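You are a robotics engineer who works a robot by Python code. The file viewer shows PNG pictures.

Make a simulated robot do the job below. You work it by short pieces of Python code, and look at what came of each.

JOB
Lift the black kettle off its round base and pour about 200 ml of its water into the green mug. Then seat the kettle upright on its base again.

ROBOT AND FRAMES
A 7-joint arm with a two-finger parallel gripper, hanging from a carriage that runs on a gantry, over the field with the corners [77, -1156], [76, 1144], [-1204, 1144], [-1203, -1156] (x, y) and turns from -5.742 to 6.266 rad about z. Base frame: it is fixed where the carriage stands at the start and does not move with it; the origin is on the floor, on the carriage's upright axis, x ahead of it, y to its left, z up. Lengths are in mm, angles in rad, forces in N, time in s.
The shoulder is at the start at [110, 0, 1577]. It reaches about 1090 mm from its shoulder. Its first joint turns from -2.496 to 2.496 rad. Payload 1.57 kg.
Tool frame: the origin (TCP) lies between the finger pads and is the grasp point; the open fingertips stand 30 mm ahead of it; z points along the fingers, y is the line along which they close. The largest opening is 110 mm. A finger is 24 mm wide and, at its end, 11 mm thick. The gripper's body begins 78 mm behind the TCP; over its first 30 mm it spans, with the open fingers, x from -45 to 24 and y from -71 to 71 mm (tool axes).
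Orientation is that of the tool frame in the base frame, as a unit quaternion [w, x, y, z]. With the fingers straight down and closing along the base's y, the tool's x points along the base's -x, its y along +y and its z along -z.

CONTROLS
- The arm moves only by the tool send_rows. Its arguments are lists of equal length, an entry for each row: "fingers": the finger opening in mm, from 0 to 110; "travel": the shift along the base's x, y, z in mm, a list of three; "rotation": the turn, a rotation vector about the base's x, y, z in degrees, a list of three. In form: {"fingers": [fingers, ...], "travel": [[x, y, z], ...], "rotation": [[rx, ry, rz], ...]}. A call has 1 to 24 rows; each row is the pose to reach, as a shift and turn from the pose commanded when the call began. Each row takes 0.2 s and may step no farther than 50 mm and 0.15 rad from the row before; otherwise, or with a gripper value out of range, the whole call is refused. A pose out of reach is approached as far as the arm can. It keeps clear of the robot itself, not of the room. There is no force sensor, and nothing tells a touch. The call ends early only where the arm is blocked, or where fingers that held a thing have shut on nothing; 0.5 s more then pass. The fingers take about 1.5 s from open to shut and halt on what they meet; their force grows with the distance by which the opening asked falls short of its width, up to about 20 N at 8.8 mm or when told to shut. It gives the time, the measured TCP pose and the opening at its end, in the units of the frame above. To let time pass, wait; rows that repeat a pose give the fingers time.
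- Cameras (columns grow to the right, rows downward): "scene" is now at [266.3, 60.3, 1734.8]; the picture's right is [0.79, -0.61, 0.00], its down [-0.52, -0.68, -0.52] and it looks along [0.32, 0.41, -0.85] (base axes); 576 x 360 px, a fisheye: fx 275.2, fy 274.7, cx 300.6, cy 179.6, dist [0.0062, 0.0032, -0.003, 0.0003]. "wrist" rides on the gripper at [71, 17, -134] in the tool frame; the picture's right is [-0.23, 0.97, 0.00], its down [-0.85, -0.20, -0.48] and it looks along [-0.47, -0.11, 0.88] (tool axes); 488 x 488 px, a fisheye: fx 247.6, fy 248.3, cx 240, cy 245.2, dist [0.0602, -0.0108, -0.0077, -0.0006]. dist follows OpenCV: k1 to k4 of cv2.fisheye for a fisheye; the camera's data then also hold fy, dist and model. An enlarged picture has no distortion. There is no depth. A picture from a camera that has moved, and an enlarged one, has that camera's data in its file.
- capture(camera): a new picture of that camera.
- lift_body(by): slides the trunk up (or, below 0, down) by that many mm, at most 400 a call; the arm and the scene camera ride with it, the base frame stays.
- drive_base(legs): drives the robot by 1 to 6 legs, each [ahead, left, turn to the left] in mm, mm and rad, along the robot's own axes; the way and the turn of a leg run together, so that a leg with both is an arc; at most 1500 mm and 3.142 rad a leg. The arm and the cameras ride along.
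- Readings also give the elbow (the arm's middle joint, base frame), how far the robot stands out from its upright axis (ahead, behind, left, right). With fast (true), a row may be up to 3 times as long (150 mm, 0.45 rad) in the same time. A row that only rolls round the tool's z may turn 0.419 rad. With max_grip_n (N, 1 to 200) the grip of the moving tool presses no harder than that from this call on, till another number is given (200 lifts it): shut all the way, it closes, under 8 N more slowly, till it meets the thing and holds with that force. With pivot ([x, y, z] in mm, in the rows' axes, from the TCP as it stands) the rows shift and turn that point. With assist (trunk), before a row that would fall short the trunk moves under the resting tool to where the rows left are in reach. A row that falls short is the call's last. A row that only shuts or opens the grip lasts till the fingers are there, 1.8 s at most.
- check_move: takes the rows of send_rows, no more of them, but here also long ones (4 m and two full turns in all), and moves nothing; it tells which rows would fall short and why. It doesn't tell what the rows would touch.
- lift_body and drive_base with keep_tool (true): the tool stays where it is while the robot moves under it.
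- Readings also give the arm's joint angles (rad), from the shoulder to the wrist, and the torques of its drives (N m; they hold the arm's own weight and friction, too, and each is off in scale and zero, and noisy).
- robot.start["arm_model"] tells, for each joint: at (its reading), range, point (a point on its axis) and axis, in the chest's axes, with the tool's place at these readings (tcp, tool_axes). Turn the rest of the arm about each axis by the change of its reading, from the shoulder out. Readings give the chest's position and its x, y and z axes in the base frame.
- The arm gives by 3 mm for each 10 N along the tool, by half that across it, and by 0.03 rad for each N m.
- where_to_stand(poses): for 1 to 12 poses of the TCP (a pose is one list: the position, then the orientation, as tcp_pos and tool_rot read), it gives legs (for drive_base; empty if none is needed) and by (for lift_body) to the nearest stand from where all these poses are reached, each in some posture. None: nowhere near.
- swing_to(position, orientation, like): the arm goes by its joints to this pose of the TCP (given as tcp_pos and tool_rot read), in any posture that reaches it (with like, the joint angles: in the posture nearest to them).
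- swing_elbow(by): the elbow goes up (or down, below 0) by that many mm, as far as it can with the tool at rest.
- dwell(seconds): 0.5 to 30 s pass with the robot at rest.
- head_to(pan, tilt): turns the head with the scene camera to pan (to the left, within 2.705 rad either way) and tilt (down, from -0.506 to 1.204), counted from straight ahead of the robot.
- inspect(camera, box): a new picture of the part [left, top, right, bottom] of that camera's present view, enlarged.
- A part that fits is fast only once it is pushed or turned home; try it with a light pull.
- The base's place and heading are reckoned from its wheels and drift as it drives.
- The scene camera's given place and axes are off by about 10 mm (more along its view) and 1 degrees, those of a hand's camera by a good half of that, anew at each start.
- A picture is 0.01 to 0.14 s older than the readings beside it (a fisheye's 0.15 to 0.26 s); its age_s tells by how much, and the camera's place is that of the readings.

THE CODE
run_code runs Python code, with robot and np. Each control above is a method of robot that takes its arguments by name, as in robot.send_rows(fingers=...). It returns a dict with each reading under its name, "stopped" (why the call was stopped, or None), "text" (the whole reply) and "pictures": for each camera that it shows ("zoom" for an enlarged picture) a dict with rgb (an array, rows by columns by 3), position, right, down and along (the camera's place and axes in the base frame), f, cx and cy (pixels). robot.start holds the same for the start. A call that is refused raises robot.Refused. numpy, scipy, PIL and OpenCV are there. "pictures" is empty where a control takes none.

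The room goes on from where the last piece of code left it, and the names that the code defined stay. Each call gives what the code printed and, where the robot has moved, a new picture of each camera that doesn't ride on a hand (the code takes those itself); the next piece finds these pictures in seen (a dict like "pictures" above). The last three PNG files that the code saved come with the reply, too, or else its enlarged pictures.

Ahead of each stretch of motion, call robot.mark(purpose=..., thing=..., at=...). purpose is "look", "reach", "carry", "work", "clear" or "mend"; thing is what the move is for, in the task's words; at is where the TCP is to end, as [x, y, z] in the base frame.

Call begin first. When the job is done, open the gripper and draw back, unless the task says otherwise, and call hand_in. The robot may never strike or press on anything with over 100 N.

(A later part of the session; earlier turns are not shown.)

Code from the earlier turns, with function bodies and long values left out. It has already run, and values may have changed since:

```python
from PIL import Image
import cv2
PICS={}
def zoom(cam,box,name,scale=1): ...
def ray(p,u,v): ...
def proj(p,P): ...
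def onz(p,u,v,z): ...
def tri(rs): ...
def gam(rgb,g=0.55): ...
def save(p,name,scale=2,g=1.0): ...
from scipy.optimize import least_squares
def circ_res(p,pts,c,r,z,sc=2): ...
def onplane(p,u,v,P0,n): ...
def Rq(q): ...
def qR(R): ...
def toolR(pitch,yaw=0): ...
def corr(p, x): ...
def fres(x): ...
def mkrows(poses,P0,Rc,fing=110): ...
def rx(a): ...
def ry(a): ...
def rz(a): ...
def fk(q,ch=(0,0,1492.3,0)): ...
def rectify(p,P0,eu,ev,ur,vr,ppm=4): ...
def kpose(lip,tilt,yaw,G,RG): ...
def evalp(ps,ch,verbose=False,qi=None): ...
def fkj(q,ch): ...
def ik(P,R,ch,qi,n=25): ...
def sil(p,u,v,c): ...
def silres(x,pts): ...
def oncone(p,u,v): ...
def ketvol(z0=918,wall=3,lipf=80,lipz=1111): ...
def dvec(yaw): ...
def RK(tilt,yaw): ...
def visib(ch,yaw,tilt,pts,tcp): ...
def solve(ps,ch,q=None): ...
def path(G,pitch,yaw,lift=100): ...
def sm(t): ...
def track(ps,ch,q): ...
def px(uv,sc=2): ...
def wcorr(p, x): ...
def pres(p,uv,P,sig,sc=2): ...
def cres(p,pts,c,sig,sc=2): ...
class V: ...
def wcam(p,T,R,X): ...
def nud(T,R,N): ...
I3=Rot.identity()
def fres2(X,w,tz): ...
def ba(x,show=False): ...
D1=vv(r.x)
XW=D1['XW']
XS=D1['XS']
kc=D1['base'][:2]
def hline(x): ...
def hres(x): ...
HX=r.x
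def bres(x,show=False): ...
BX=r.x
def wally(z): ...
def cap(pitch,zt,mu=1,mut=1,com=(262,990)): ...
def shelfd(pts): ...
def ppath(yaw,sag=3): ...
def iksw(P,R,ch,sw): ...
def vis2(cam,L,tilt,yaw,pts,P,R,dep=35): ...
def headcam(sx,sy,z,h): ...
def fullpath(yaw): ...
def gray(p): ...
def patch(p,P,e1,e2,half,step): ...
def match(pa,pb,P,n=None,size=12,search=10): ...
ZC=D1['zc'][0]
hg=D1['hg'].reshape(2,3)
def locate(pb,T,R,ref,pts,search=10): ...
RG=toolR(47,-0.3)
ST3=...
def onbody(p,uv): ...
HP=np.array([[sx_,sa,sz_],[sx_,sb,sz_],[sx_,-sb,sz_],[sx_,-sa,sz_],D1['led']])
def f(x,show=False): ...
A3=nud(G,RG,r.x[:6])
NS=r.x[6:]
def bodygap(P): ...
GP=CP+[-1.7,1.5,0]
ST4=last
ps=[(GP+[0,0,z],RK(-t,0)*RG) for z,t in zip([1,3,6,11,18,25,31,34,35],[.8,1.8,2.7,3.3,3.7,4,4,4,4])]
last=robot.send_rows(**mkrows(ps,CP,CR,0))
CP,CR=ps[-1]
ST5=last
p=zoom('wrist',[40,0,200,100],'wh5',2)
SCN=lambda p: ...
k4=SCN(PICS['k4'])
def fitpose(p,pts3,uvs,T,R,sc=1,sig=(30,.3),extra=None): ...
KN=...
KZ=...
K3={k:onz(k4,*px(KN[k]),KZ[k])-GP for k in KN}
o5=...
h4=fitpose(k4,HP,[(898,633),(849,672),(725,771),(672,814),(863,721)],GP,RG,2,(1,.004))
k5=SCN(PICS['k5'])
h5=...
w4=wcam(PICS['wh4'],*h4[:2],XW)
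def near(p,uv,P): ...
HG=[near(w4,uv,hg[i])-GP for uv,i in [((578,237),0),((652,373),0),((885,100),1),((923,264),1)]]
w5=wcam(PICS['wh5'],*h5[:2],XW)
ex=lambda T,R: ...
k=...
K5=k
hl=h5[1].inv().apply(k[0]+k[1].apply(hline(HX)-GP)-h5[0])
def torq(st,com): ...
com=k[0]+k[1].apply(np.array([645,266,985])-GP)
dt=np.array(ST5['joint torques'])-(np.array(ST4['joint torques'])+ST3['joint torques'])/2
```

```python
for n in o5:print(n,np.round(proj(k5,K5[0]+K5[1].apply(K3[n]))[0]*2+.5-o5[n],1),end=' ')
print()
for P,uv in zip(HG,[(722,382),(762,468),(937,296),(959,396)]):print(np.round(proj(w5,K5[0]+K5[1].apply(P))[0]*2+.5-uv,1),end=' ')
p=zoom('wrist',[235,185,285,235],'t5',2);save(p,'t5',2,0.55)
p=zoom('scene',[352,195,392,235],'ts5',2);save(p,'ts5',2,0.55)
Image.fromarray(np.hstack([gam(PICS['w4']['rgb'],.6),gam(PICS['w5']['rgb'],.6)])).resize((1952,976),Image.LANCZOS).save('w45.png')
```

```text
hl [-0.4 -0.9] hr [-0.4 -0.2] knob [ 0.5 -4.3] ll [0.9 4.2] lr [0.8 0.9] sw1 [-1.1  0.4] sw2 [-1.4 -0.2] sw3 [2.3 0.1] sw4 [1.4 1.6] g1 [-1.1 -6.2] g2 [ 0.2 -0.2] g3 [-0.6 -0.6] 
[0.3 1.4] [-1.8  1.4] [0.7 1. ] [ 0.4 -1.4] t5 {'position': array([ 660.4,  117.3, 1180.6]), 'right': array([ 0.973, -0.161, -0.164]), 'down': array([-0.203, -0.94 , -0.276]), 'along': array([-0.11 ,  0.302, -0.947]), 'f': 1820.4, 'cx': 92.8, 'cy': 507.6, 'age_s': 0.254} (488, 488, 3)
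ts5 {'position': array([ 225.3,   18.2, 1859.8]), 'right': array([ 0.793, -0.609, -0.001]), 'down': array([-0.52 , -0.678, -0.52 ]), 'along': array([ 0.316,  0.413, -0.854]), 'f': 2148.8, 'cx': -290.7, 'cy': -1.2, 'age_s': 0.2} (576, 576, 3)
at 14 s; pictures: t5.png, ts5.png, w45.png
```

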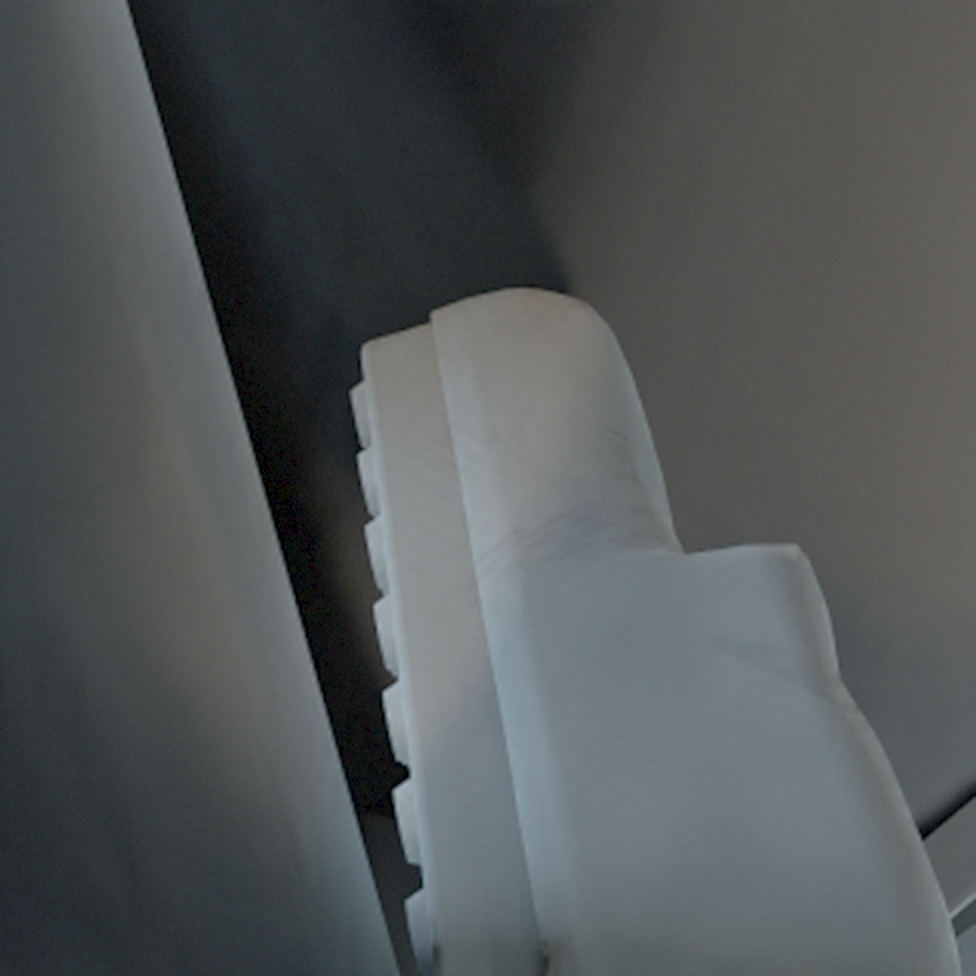

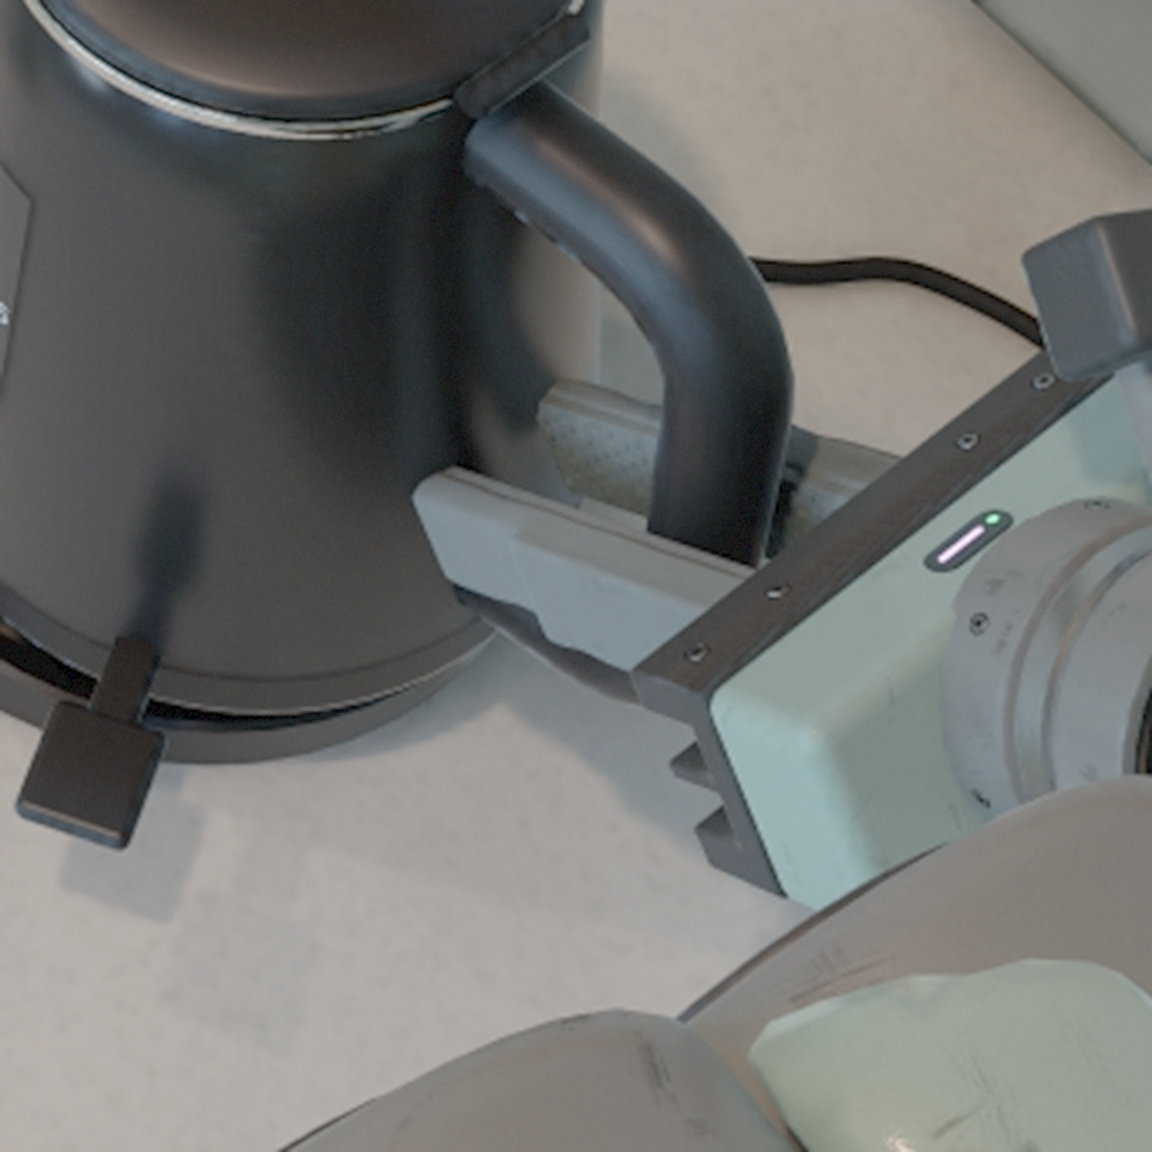

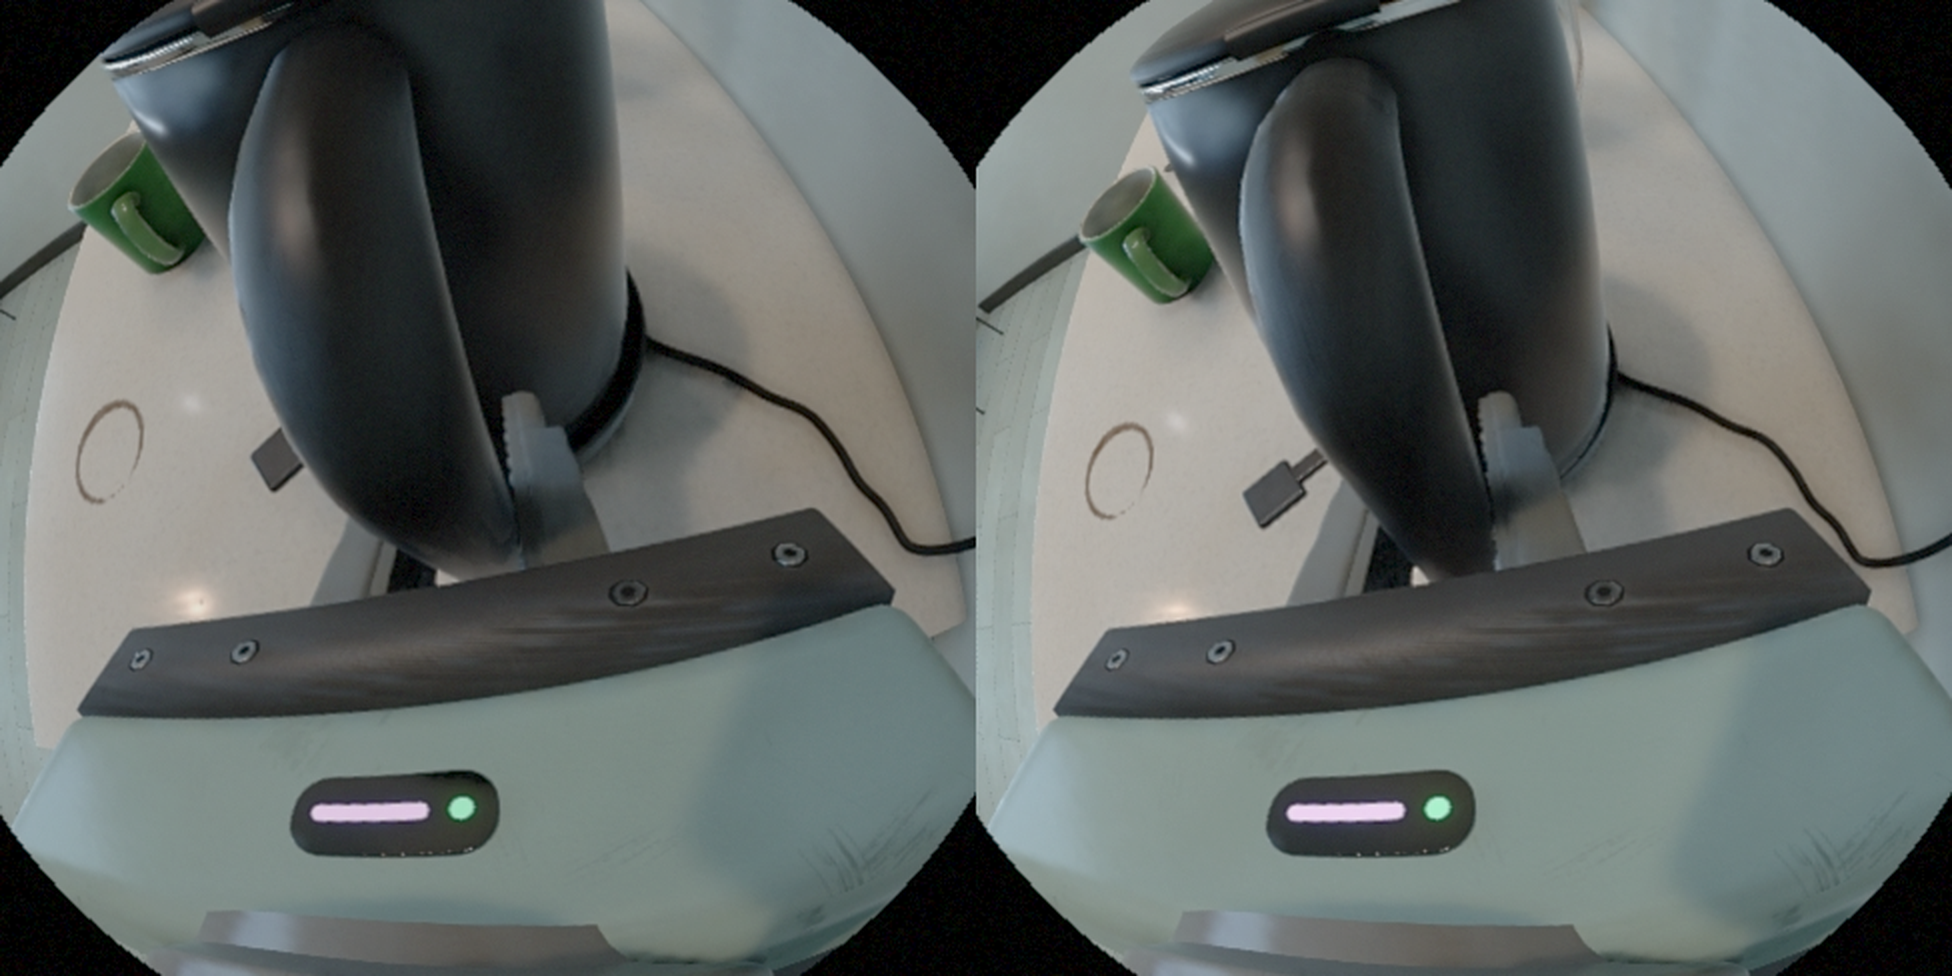

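```python
ps=[(CP+[0,0,z],CR) for z in [2,7,14,20,23]]
robot.mark(purpose='carry',thing='black kettle',at=list(map(float,ps[-1][0])))
last=robot.send_rows(**mkrows(ps,CP,CR,0));CP,CR=ps[-1];print(last['text']);ST6=last
p=zoom('scene',[315,150,415,250],'k6',2)
PICS['w6']=robot.capture(camera='wrist')['pictures']['wrist']
p=zoom('wrist',[235,185,285,235],'t6',2)
p=zoom('wrist',[40,0,200,100],'wh6',2)
save(PICS['k6'],'k6',2,0.6);save(PICS['t6'],'t6',2,0.55);save(p,'wh6',2,0.6)
```

```text
time_s: 16.4
tcp_pos: [643.8, 164.1, 1064.0]
tool_rot: [-0.283, 0.648, 0.648, 0.282]
gripper_width: 23.2
joint angles: [-0.29, 0.497, 0.223, -0.192, 0.958, -0.382, 0.803]
joint torques: [1.12, 44.95, 1.29, 8.58, 2.88, -6.31, -0.3]
elbow: [511.7, -35.1, 1424.5]
joints allow a turn about the tool's z of: [2.094, -4.538]
trunk travel left (down, up): [-555.0, 40.0]
robot x, y, heading: [-39.6, -43.9, -0.003]
stands out: [751.0, 141.0, 236.0, 100.0]
chest position: [-42.0, -41.8, 1616.8]
chest axes: [[1.0, 0.0, -0.001], [0.0, 1.0, -0.0004], [0.001, 0.0004, 1.0]]
head pan, tilt: [0.916, 1.023]
k6 {'position': array([ 225.2,   18.2, 1859.8]), 'right': array([ 0.793, -0.609, -0.001]), 'down': array([-0.52 , -0.678, -0.52 ]), 'along': array([ 0.316,  0.413, -0.854]), 'f': 1444.3, 'cx': -76.3, 'cy': 169.6, 'age_s': 0.195} (576, 576, 3)
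t6 {'position': array([ 659.6,  113.9, 1206.5]), 'right': array([ 0.974, -0.154, -0.167]), 'down': array([-0.199, -0.933, -0.299]), 'along': array([-0.11 ,  0.325, -0.939]), 'f': 1820.4, 'cx': 92.8, 'cy': 507.6, 'age_s': 0.249} (488, 488, 3)
wh6 {'position': array([ 659.6,  113.9, 1206.5]), 'right': array([ 0.974, -0.154, -0.167]), 'down': array([-0.199, -0.933, -0.299]), 'along': array([-0.11 ,  0.325, -0.939]), 'f': 248.4, 'cx': 532.5, 'cy': 532.5, 'age_s': 0.249} (488, 488, 3)
at 16 s; pictures: scene, k6.png, t6.png, wh6.png
```

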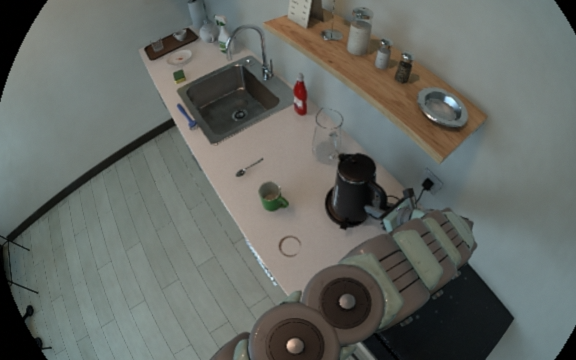

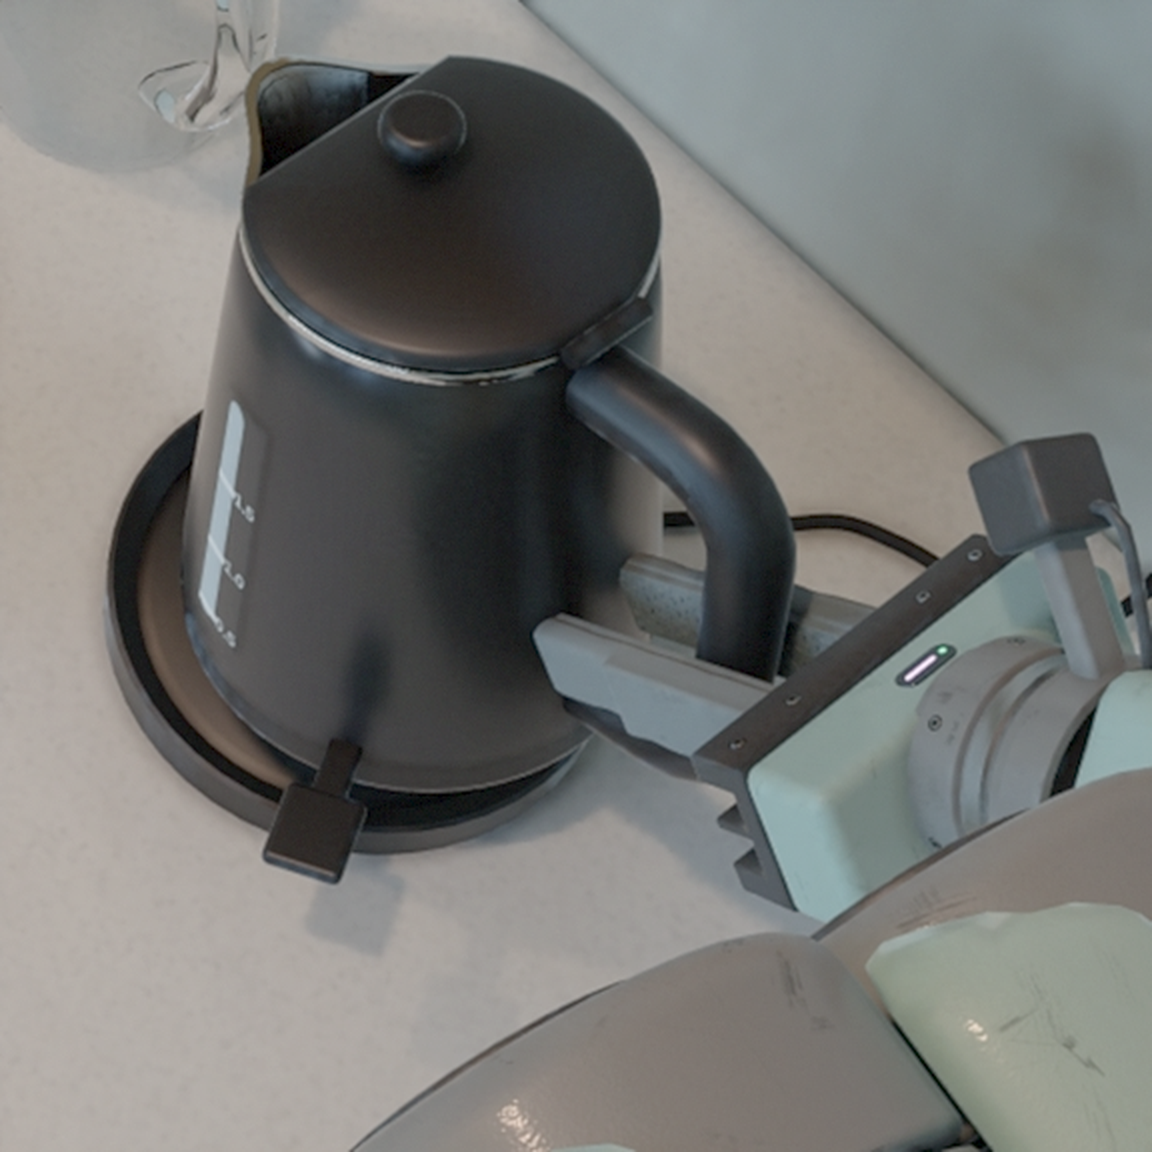

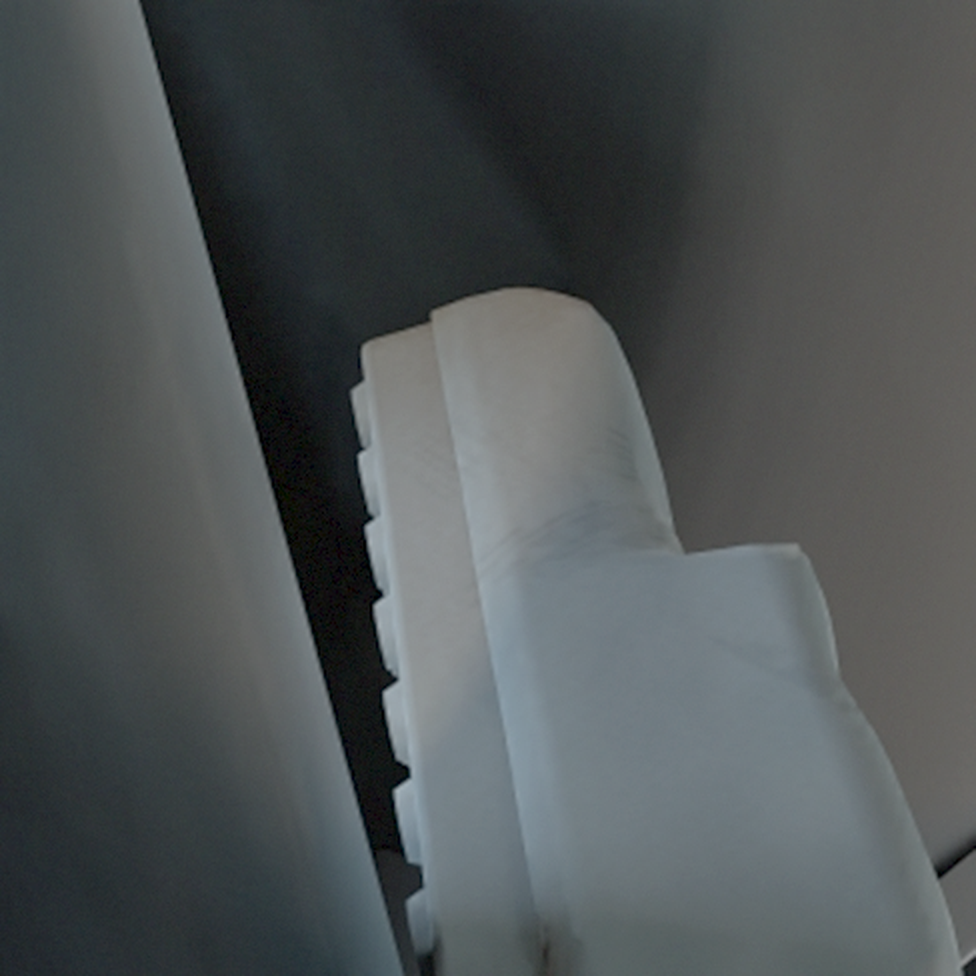

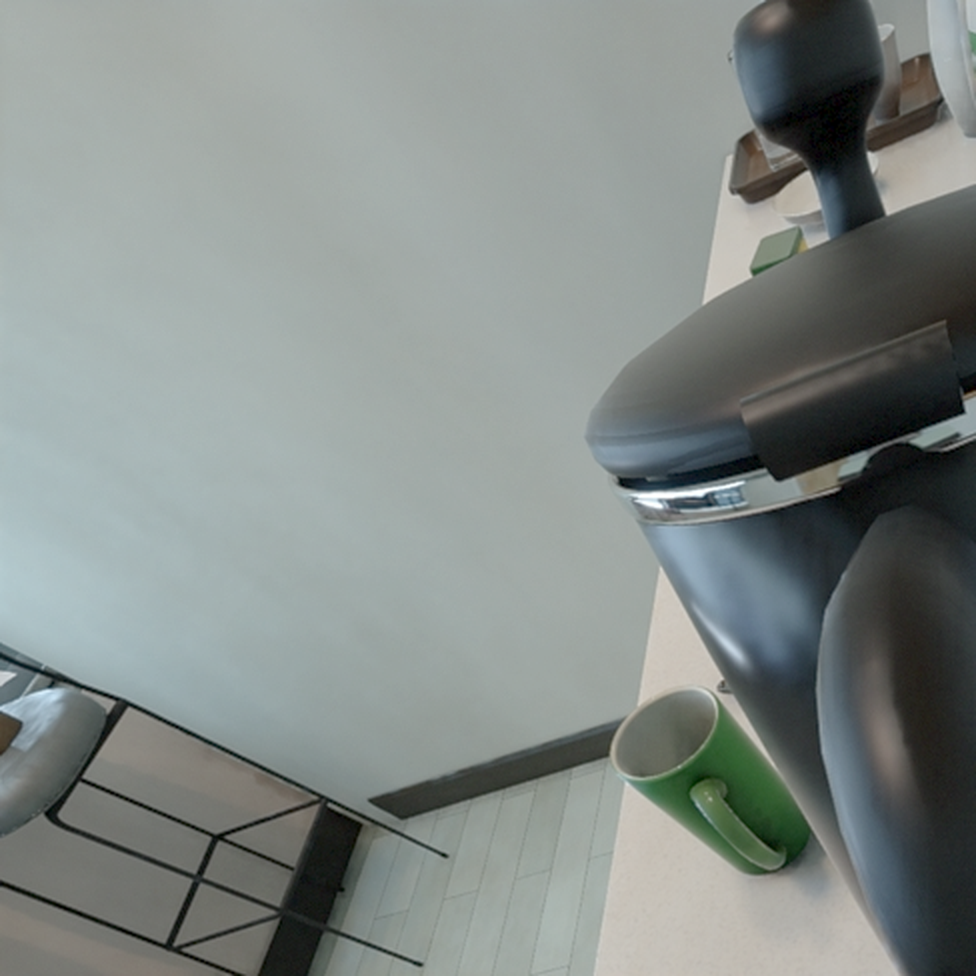

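```python
z=robot.inspect(camera='wrist',box=[40,0,200,100]);print({k:v for k,v in z.items() if k!='pictures'});PICS['wh6b']=z['pictures']['zoom']
def shift2(pa,pb,uv,h=14,s_=30):
    u,v=np.round(px(uv)).astype(int);A=gray(pa);B=np.pad(gray(pb),60,mode='edge');A=np.pad(A,60,mode='edge');u+=60;v+=60
    up=lambda I:cv2.resize(I,None,fx=4,fy=4,interpolation=cv2.INTER_CUBIC)
    M=cv2.matchTemplate(up(B[v-h-s_:v+h+s_,u-h-s_:u+h+s_]),up(A[v-h:v+h,u-h:u+h]),cv2.TM_CCOEFF_NORMED);j,i=np.unravel_index(M.argmax(),M.shape)
    return np.array([i/4-s_,j/4-s_])*2,round(float(M.max()),2)
hc5=[(722,382),(762,468),(937,296),(959,396)]
hc6=[np.array(uv)+shift2(PICS['wh5'],PICS['wh6'],uv,8)[0] for uv in hc5];print(hc6)
print([shift2(PICS['wh6'],PICS['wh6b'],uv,8) for uv in hc6])
k6=SCN(PICS['k6'])
h6=fitpose(k6,HP,[(974,555),(923,597),(793,701),(738,744),(942,650)],np.array(ST6['tcp_pos']),Rq(ST6['tool_rot']),2,(1.5,.004));print('hand6',h6[0],np.degrees((h6[1]*RG.inv()).as_rotvec()))
o6={n:np.array(uv)+shift2(PICS['k5'],PICS['k6'],uv,10,35)[0] for n,uv in o5.items()};print(o6)
w6=wcam(PICS['wh6'],*h6[:2],XW)
ex=lambda T,R:np.concatenate([pres(w6,uv,T+R.apply(P),.3) for P,uv in zip(HG,hc6)])
k=fitpose(k6,[K3[n] for n in o6],list(o6.values()),GP+[0,0,55],RK(8,0),2,extra=ex);print('kettle',k[0],np.degrees(k[1].as_rotvec()),k[2]);K6=k
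print('in hand',np.degrees((k[1]*(h6[1]*RG.inv()).inv()).as_rotvec()))
print('front bottom',k[0]+k[1].apply(np.array([645,344,924])-GP))
Pt=GP+k[1].inv().apply(h6[0]+h6[1].apply([12,11.5,30])-k[0]);print('tip on kettle',Pt,bodygap(Pt))
hl=h6[1].inv().apply(k[0]+k[1].apply(hline(HX)-GP)-h6[0]);print('handle in pads',hl[(abs(hl[:,0])<12)&(hl[:,2]<0)][[0,-1]])
com=k[0]+k[1].apply(np.array([645,266,985])-GP);dt=np.array(ST6['joint torques'])-(np.array(ST4['joint torques'])+ST3['joint torques'])/2
print((dt/(torq(ST6,com)+1e-9)*1e3)[[1,3,4,5]])
```

```text
{'stopped': None, 'text': '1.00 times; it has an f, cx and cy of its own', '1.00 times; it has an f, cx and cy of its own': ''}
[array([740.5, 400.5]), array([777.5, 481. ]), array([944.5, 320.5]), array([964.5, 413.5])]
[(array([0., 0.]), 0.99), (array([0., 0.]), 1.0), (array([0., 0.]), 0.99), (array([0., 0.]), 1.0)]
hand6 [ 644.41   164.774 1064.764] [4.031 0.044 0.365]
{'hl': array([573. , 358.5]), 'hr': array([645. , 307.5]), 'knob': array([421.5, 129.5]), 'll': array([246.5, 187.5]), 'lr': array([450.5,  57. ]), 'sw1': array([262.5, 805. ]), 'sw2': array([391., 860.]), 'sw3': array([338.5, 877.5]), 'sw4': array([264. , 854.5]), 'g1': array([207.5, 611.5]), 'g2': array([215.5, 550. ]), 'g3': array([226. , 483.5])}
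kettle [ 643.176  158.461 1059.975] [-9.716  0.495  0.207] 41.55054112095506
in hand [-13.748   0.414  -0.136]
front bottom [641.87  321.947 948.049]
tip on kettle [ 657.694  201.009 1006.204] -6.733948016781966
handle in pads [[ 11.232  -1.034 -36.817]
 [-11.223  -1.223 -24.882]]
[13.872  9.125 10.184 10.823]
at 16 s; pictures: 098_zoom.png
```

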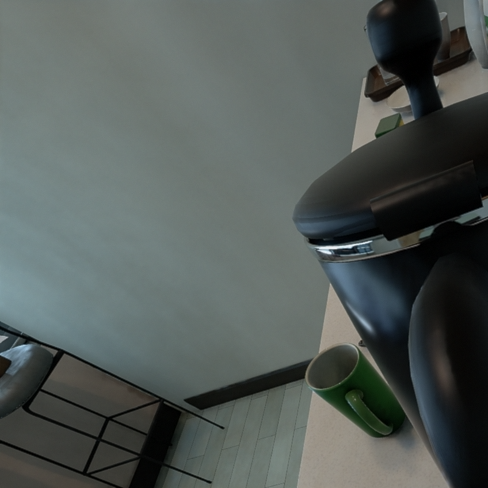

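```python
last=robot.dwell(seconds=0.8);print(last['time_s'],last['tcp_pos'],last['tool_rot'],last['joint torques'])
p=zoom('wrist',[40,0,200,100],'wh7',1)
print([shift2(PICS['wh6'],p,uv,8) for uv in hc6])
```

```text
17.1 [644.0, 163.8, 1063.8] [-0.281, 0.648, 0.649, 0.282] [0.91, 42.31, 1.91, 11.08, 3.12, -7.28, -0.16]
wh7 {'position': array([ 659.3,  114.7, 1205.8]), 'right': array([ 0.975, -0.154, -0.162]), 'down': array([-0.198, -0.934, -0.297]), 'along': array([-0.106,  0.321, -0.941]), 'f': 248.4, 'cx': 532.5, 'cy': 532.5, 'age_s': 0.251} (488, 488, 3)
[(array([6. , 6.5]), 0.97), (array([5.5, 5. ]), 1.0), (array([2.5, 9. ]), 0.98), (array([2. , 6.5]), 0.99)]
at 17 s; pictures: scene, wh7.png
```

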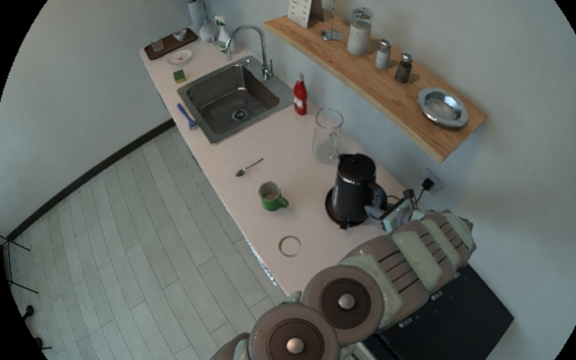

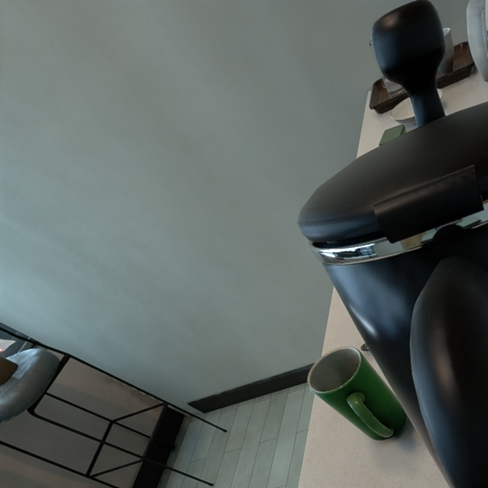

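```python
def overlay(p,sets,scale=2,g=.55):
    im=np.array(Image.fromarray(gam(p['rgb'],g)).resize((p['rgb'].shape[1]*scale,p['rgb'].shape[0]*scale),Image.LANCZOS))
    for P,col in sets:
        for uv in proj(p,P):
            if np.all(np.abs(uv)<1e4):cv2.circle(im,tuple(int(round(v)) for v in (uv+.5)*scale-.5),1,col,-1)
    return im
def padpts(y):return np.array([[x,y,z] for x in [-11.5,11.5] for z in np.arange(-40,30.1,2)]+[[x,y,30] for x in np.arange(-11.5,11.6,2)])
def ring(z,r=None,n=120):
    t=(z-930)/187;r=r or BX[0]+(BX[1]-BX[0])*t+4*BX[2]*t*(1-t);a=np.linspace(0,2*np.pi,n);return np.c_[BX[3]+r*np.cos(a),BX[4]+r*np.sin(a),z+0*a]
PADS=np.vstack([padpts(11.5),padpts(-11.5)]);RINGS=np.vstack([ring(z) for z in [928,976,1004,1115]])
def sets(h,k):return [(h[0]+h[1].apply(PADS),(255,0,0)),(k[0]+k[1].apply(RINGS-GP),(0,255,0)),(k[0]+k[1].apply(hline(HX)[::3]-GP),(255,255,0))]
a=overlay(wcam(PICS['f5'],*h4[:2],XW),sets(h4,(GP,I3)));b=overlay(wcam(PICS['f6'],*h5[:2],XW),sets(h5,K5))
Image.fromarray(np.hstack([a[150:800,350:],b[150:800,350:]])).resize((1878,975),Image.LANCZOS).save('o1.png')
a=overlay(k4,sets(h4,(GP,I3)),4);b=overlay(k5,sets(h5,K5),4)
Image.fromarray(np.hstack([a[800:1800,800:1700],b[700:1700,800:1700]])).save('o2.png')
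```

```text
at 17 s; pictures: o1.png, o2.png
```

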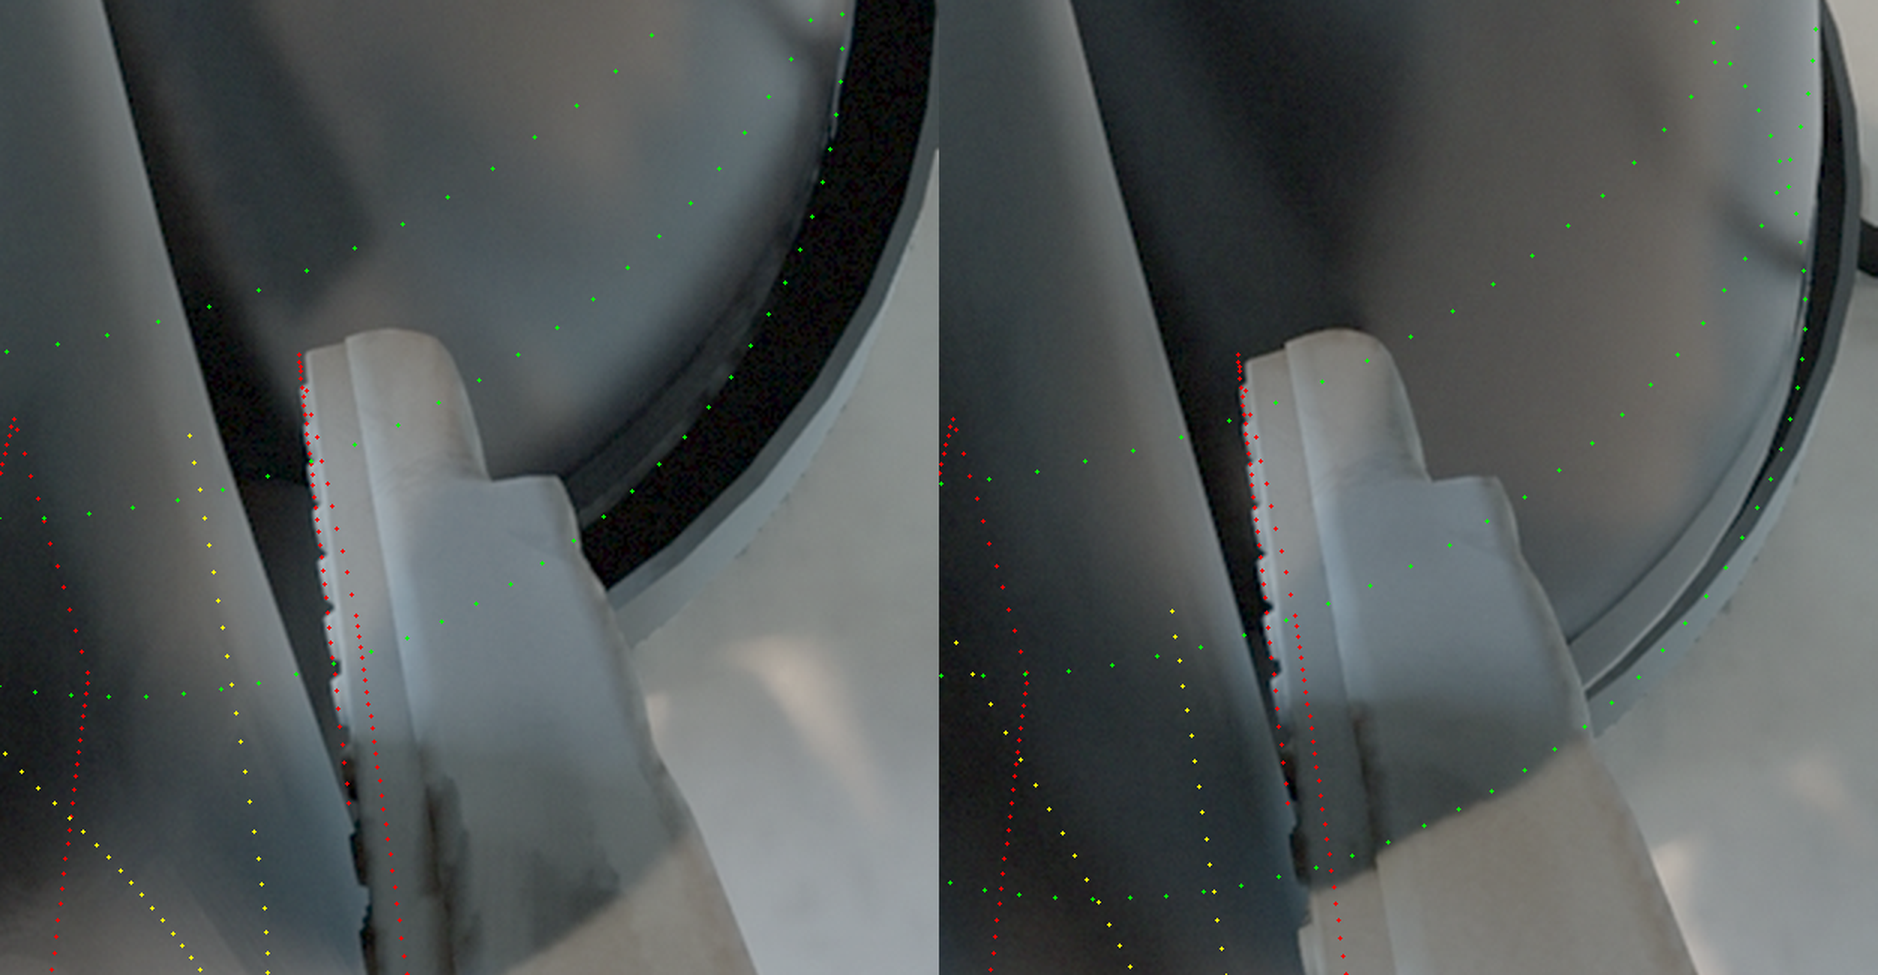

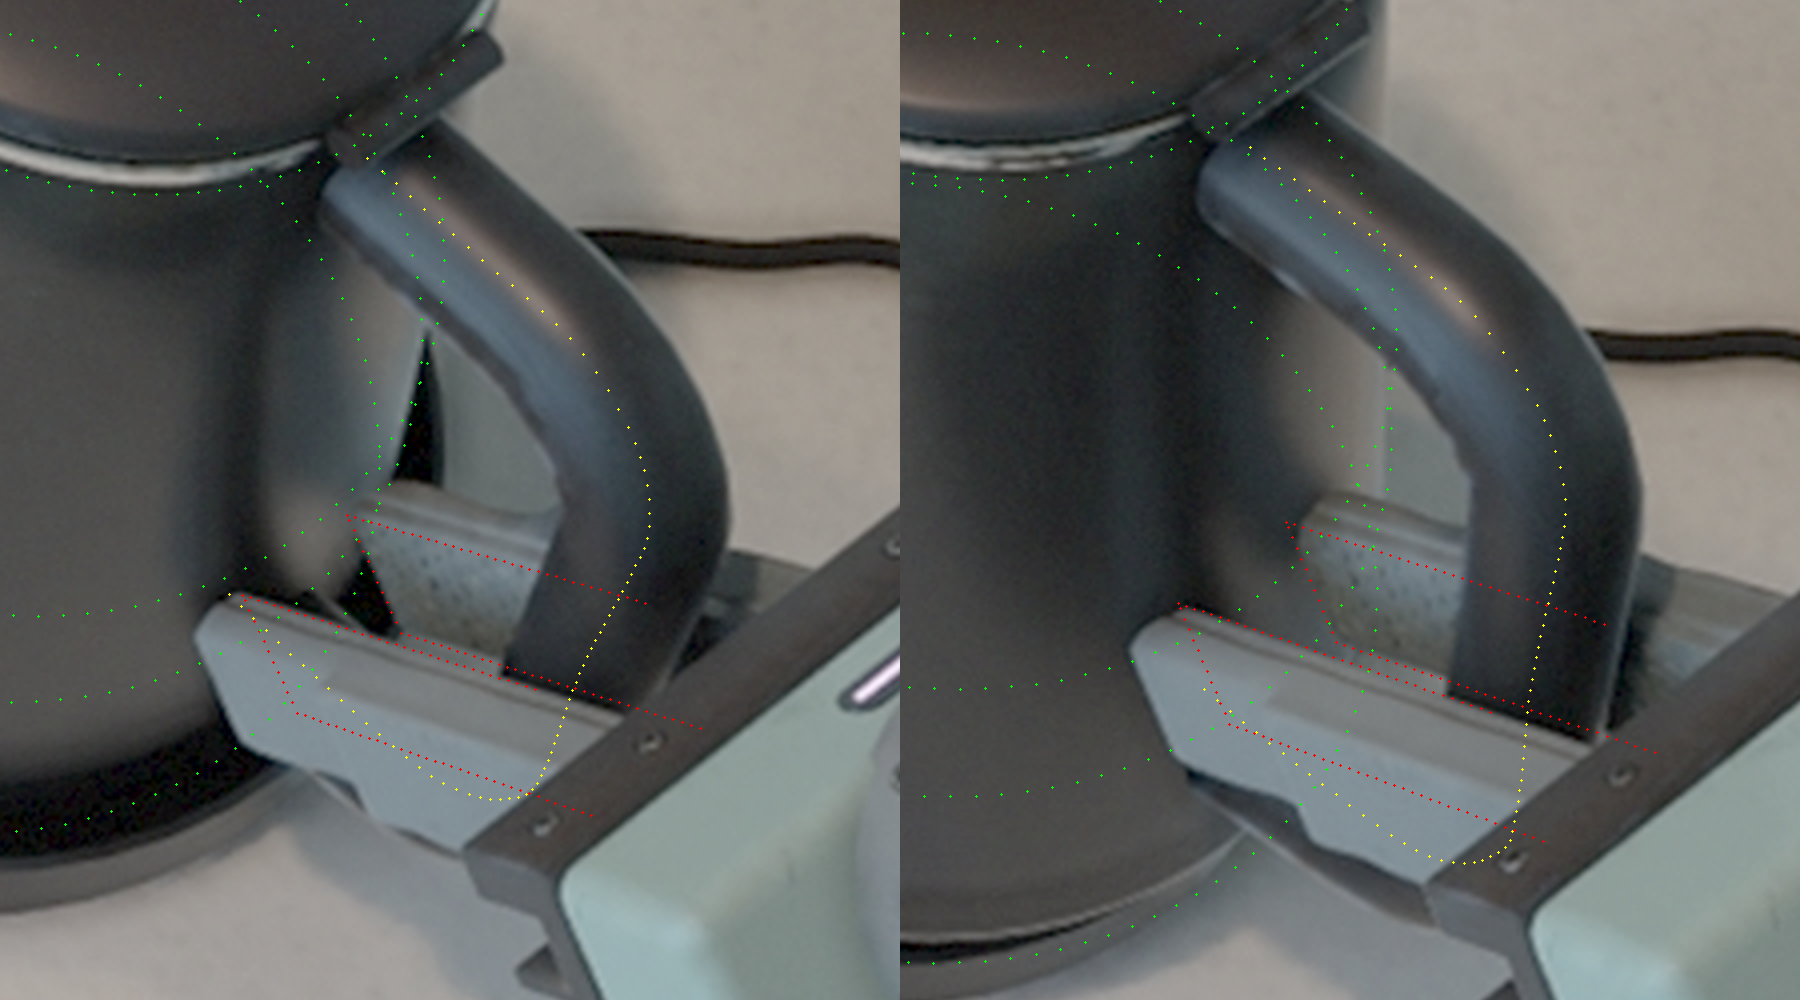

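```python
p=zoom('scene',[315,150,415,250],'k7',2);save(p,'k7',2,0.55)
p=zoom('wrist',[120,130,330,290],'f7',2);save(p,'f7',2,0.5)
PICS['w7']=robot.capture(camera='wrist')['pictures']['wrist']
p=zoom('scene',[320,185,368,233],'b7',2);save(p,'b7',2,0.5)
```

```text
k7 {'position': array([ 225.2,   18.2, 1859.8]), 'right': array([ 0.793, -0.609, -0.001]), 'down': array([-0.52 , -0.678, -0.52 ]), 'along': array([ 0.316,  0.413, -0.854]), 'f': 1444.3, 'cx': -76.3, 'cy': 169.6, 'age_s': 0.197} (576, 576, 3)
f7 {'position': array([ 659.3,  114.7, 1205.8]), 'right': array([ 0.975, -0.154, -0.162]), 'down': array([-0.198, -0.934, -0.297]), 'along': array([-0.106,  0.321, -0.941]), 'f': 509.2, 'cx': 282.8, 'cy': 329.6, 'age_s': 0.251} (488, 488, 3)
b7 {'position': array([ 225.2,   18.2, 1859.8]), 'right': array([ 0.793, -0.609, -0.001]), 'down': array([-0.52 , -0.678, -0.52 ]), 'along': array([ 0.316,  0.413, -0.854]), 'f': 2148.8, 'cx': -59.8, 'cy': 50.8, 'age_s': 0.197} (576, 576, 3)
at 17 s; pictures: k7.png, f7.png, b7.png
```

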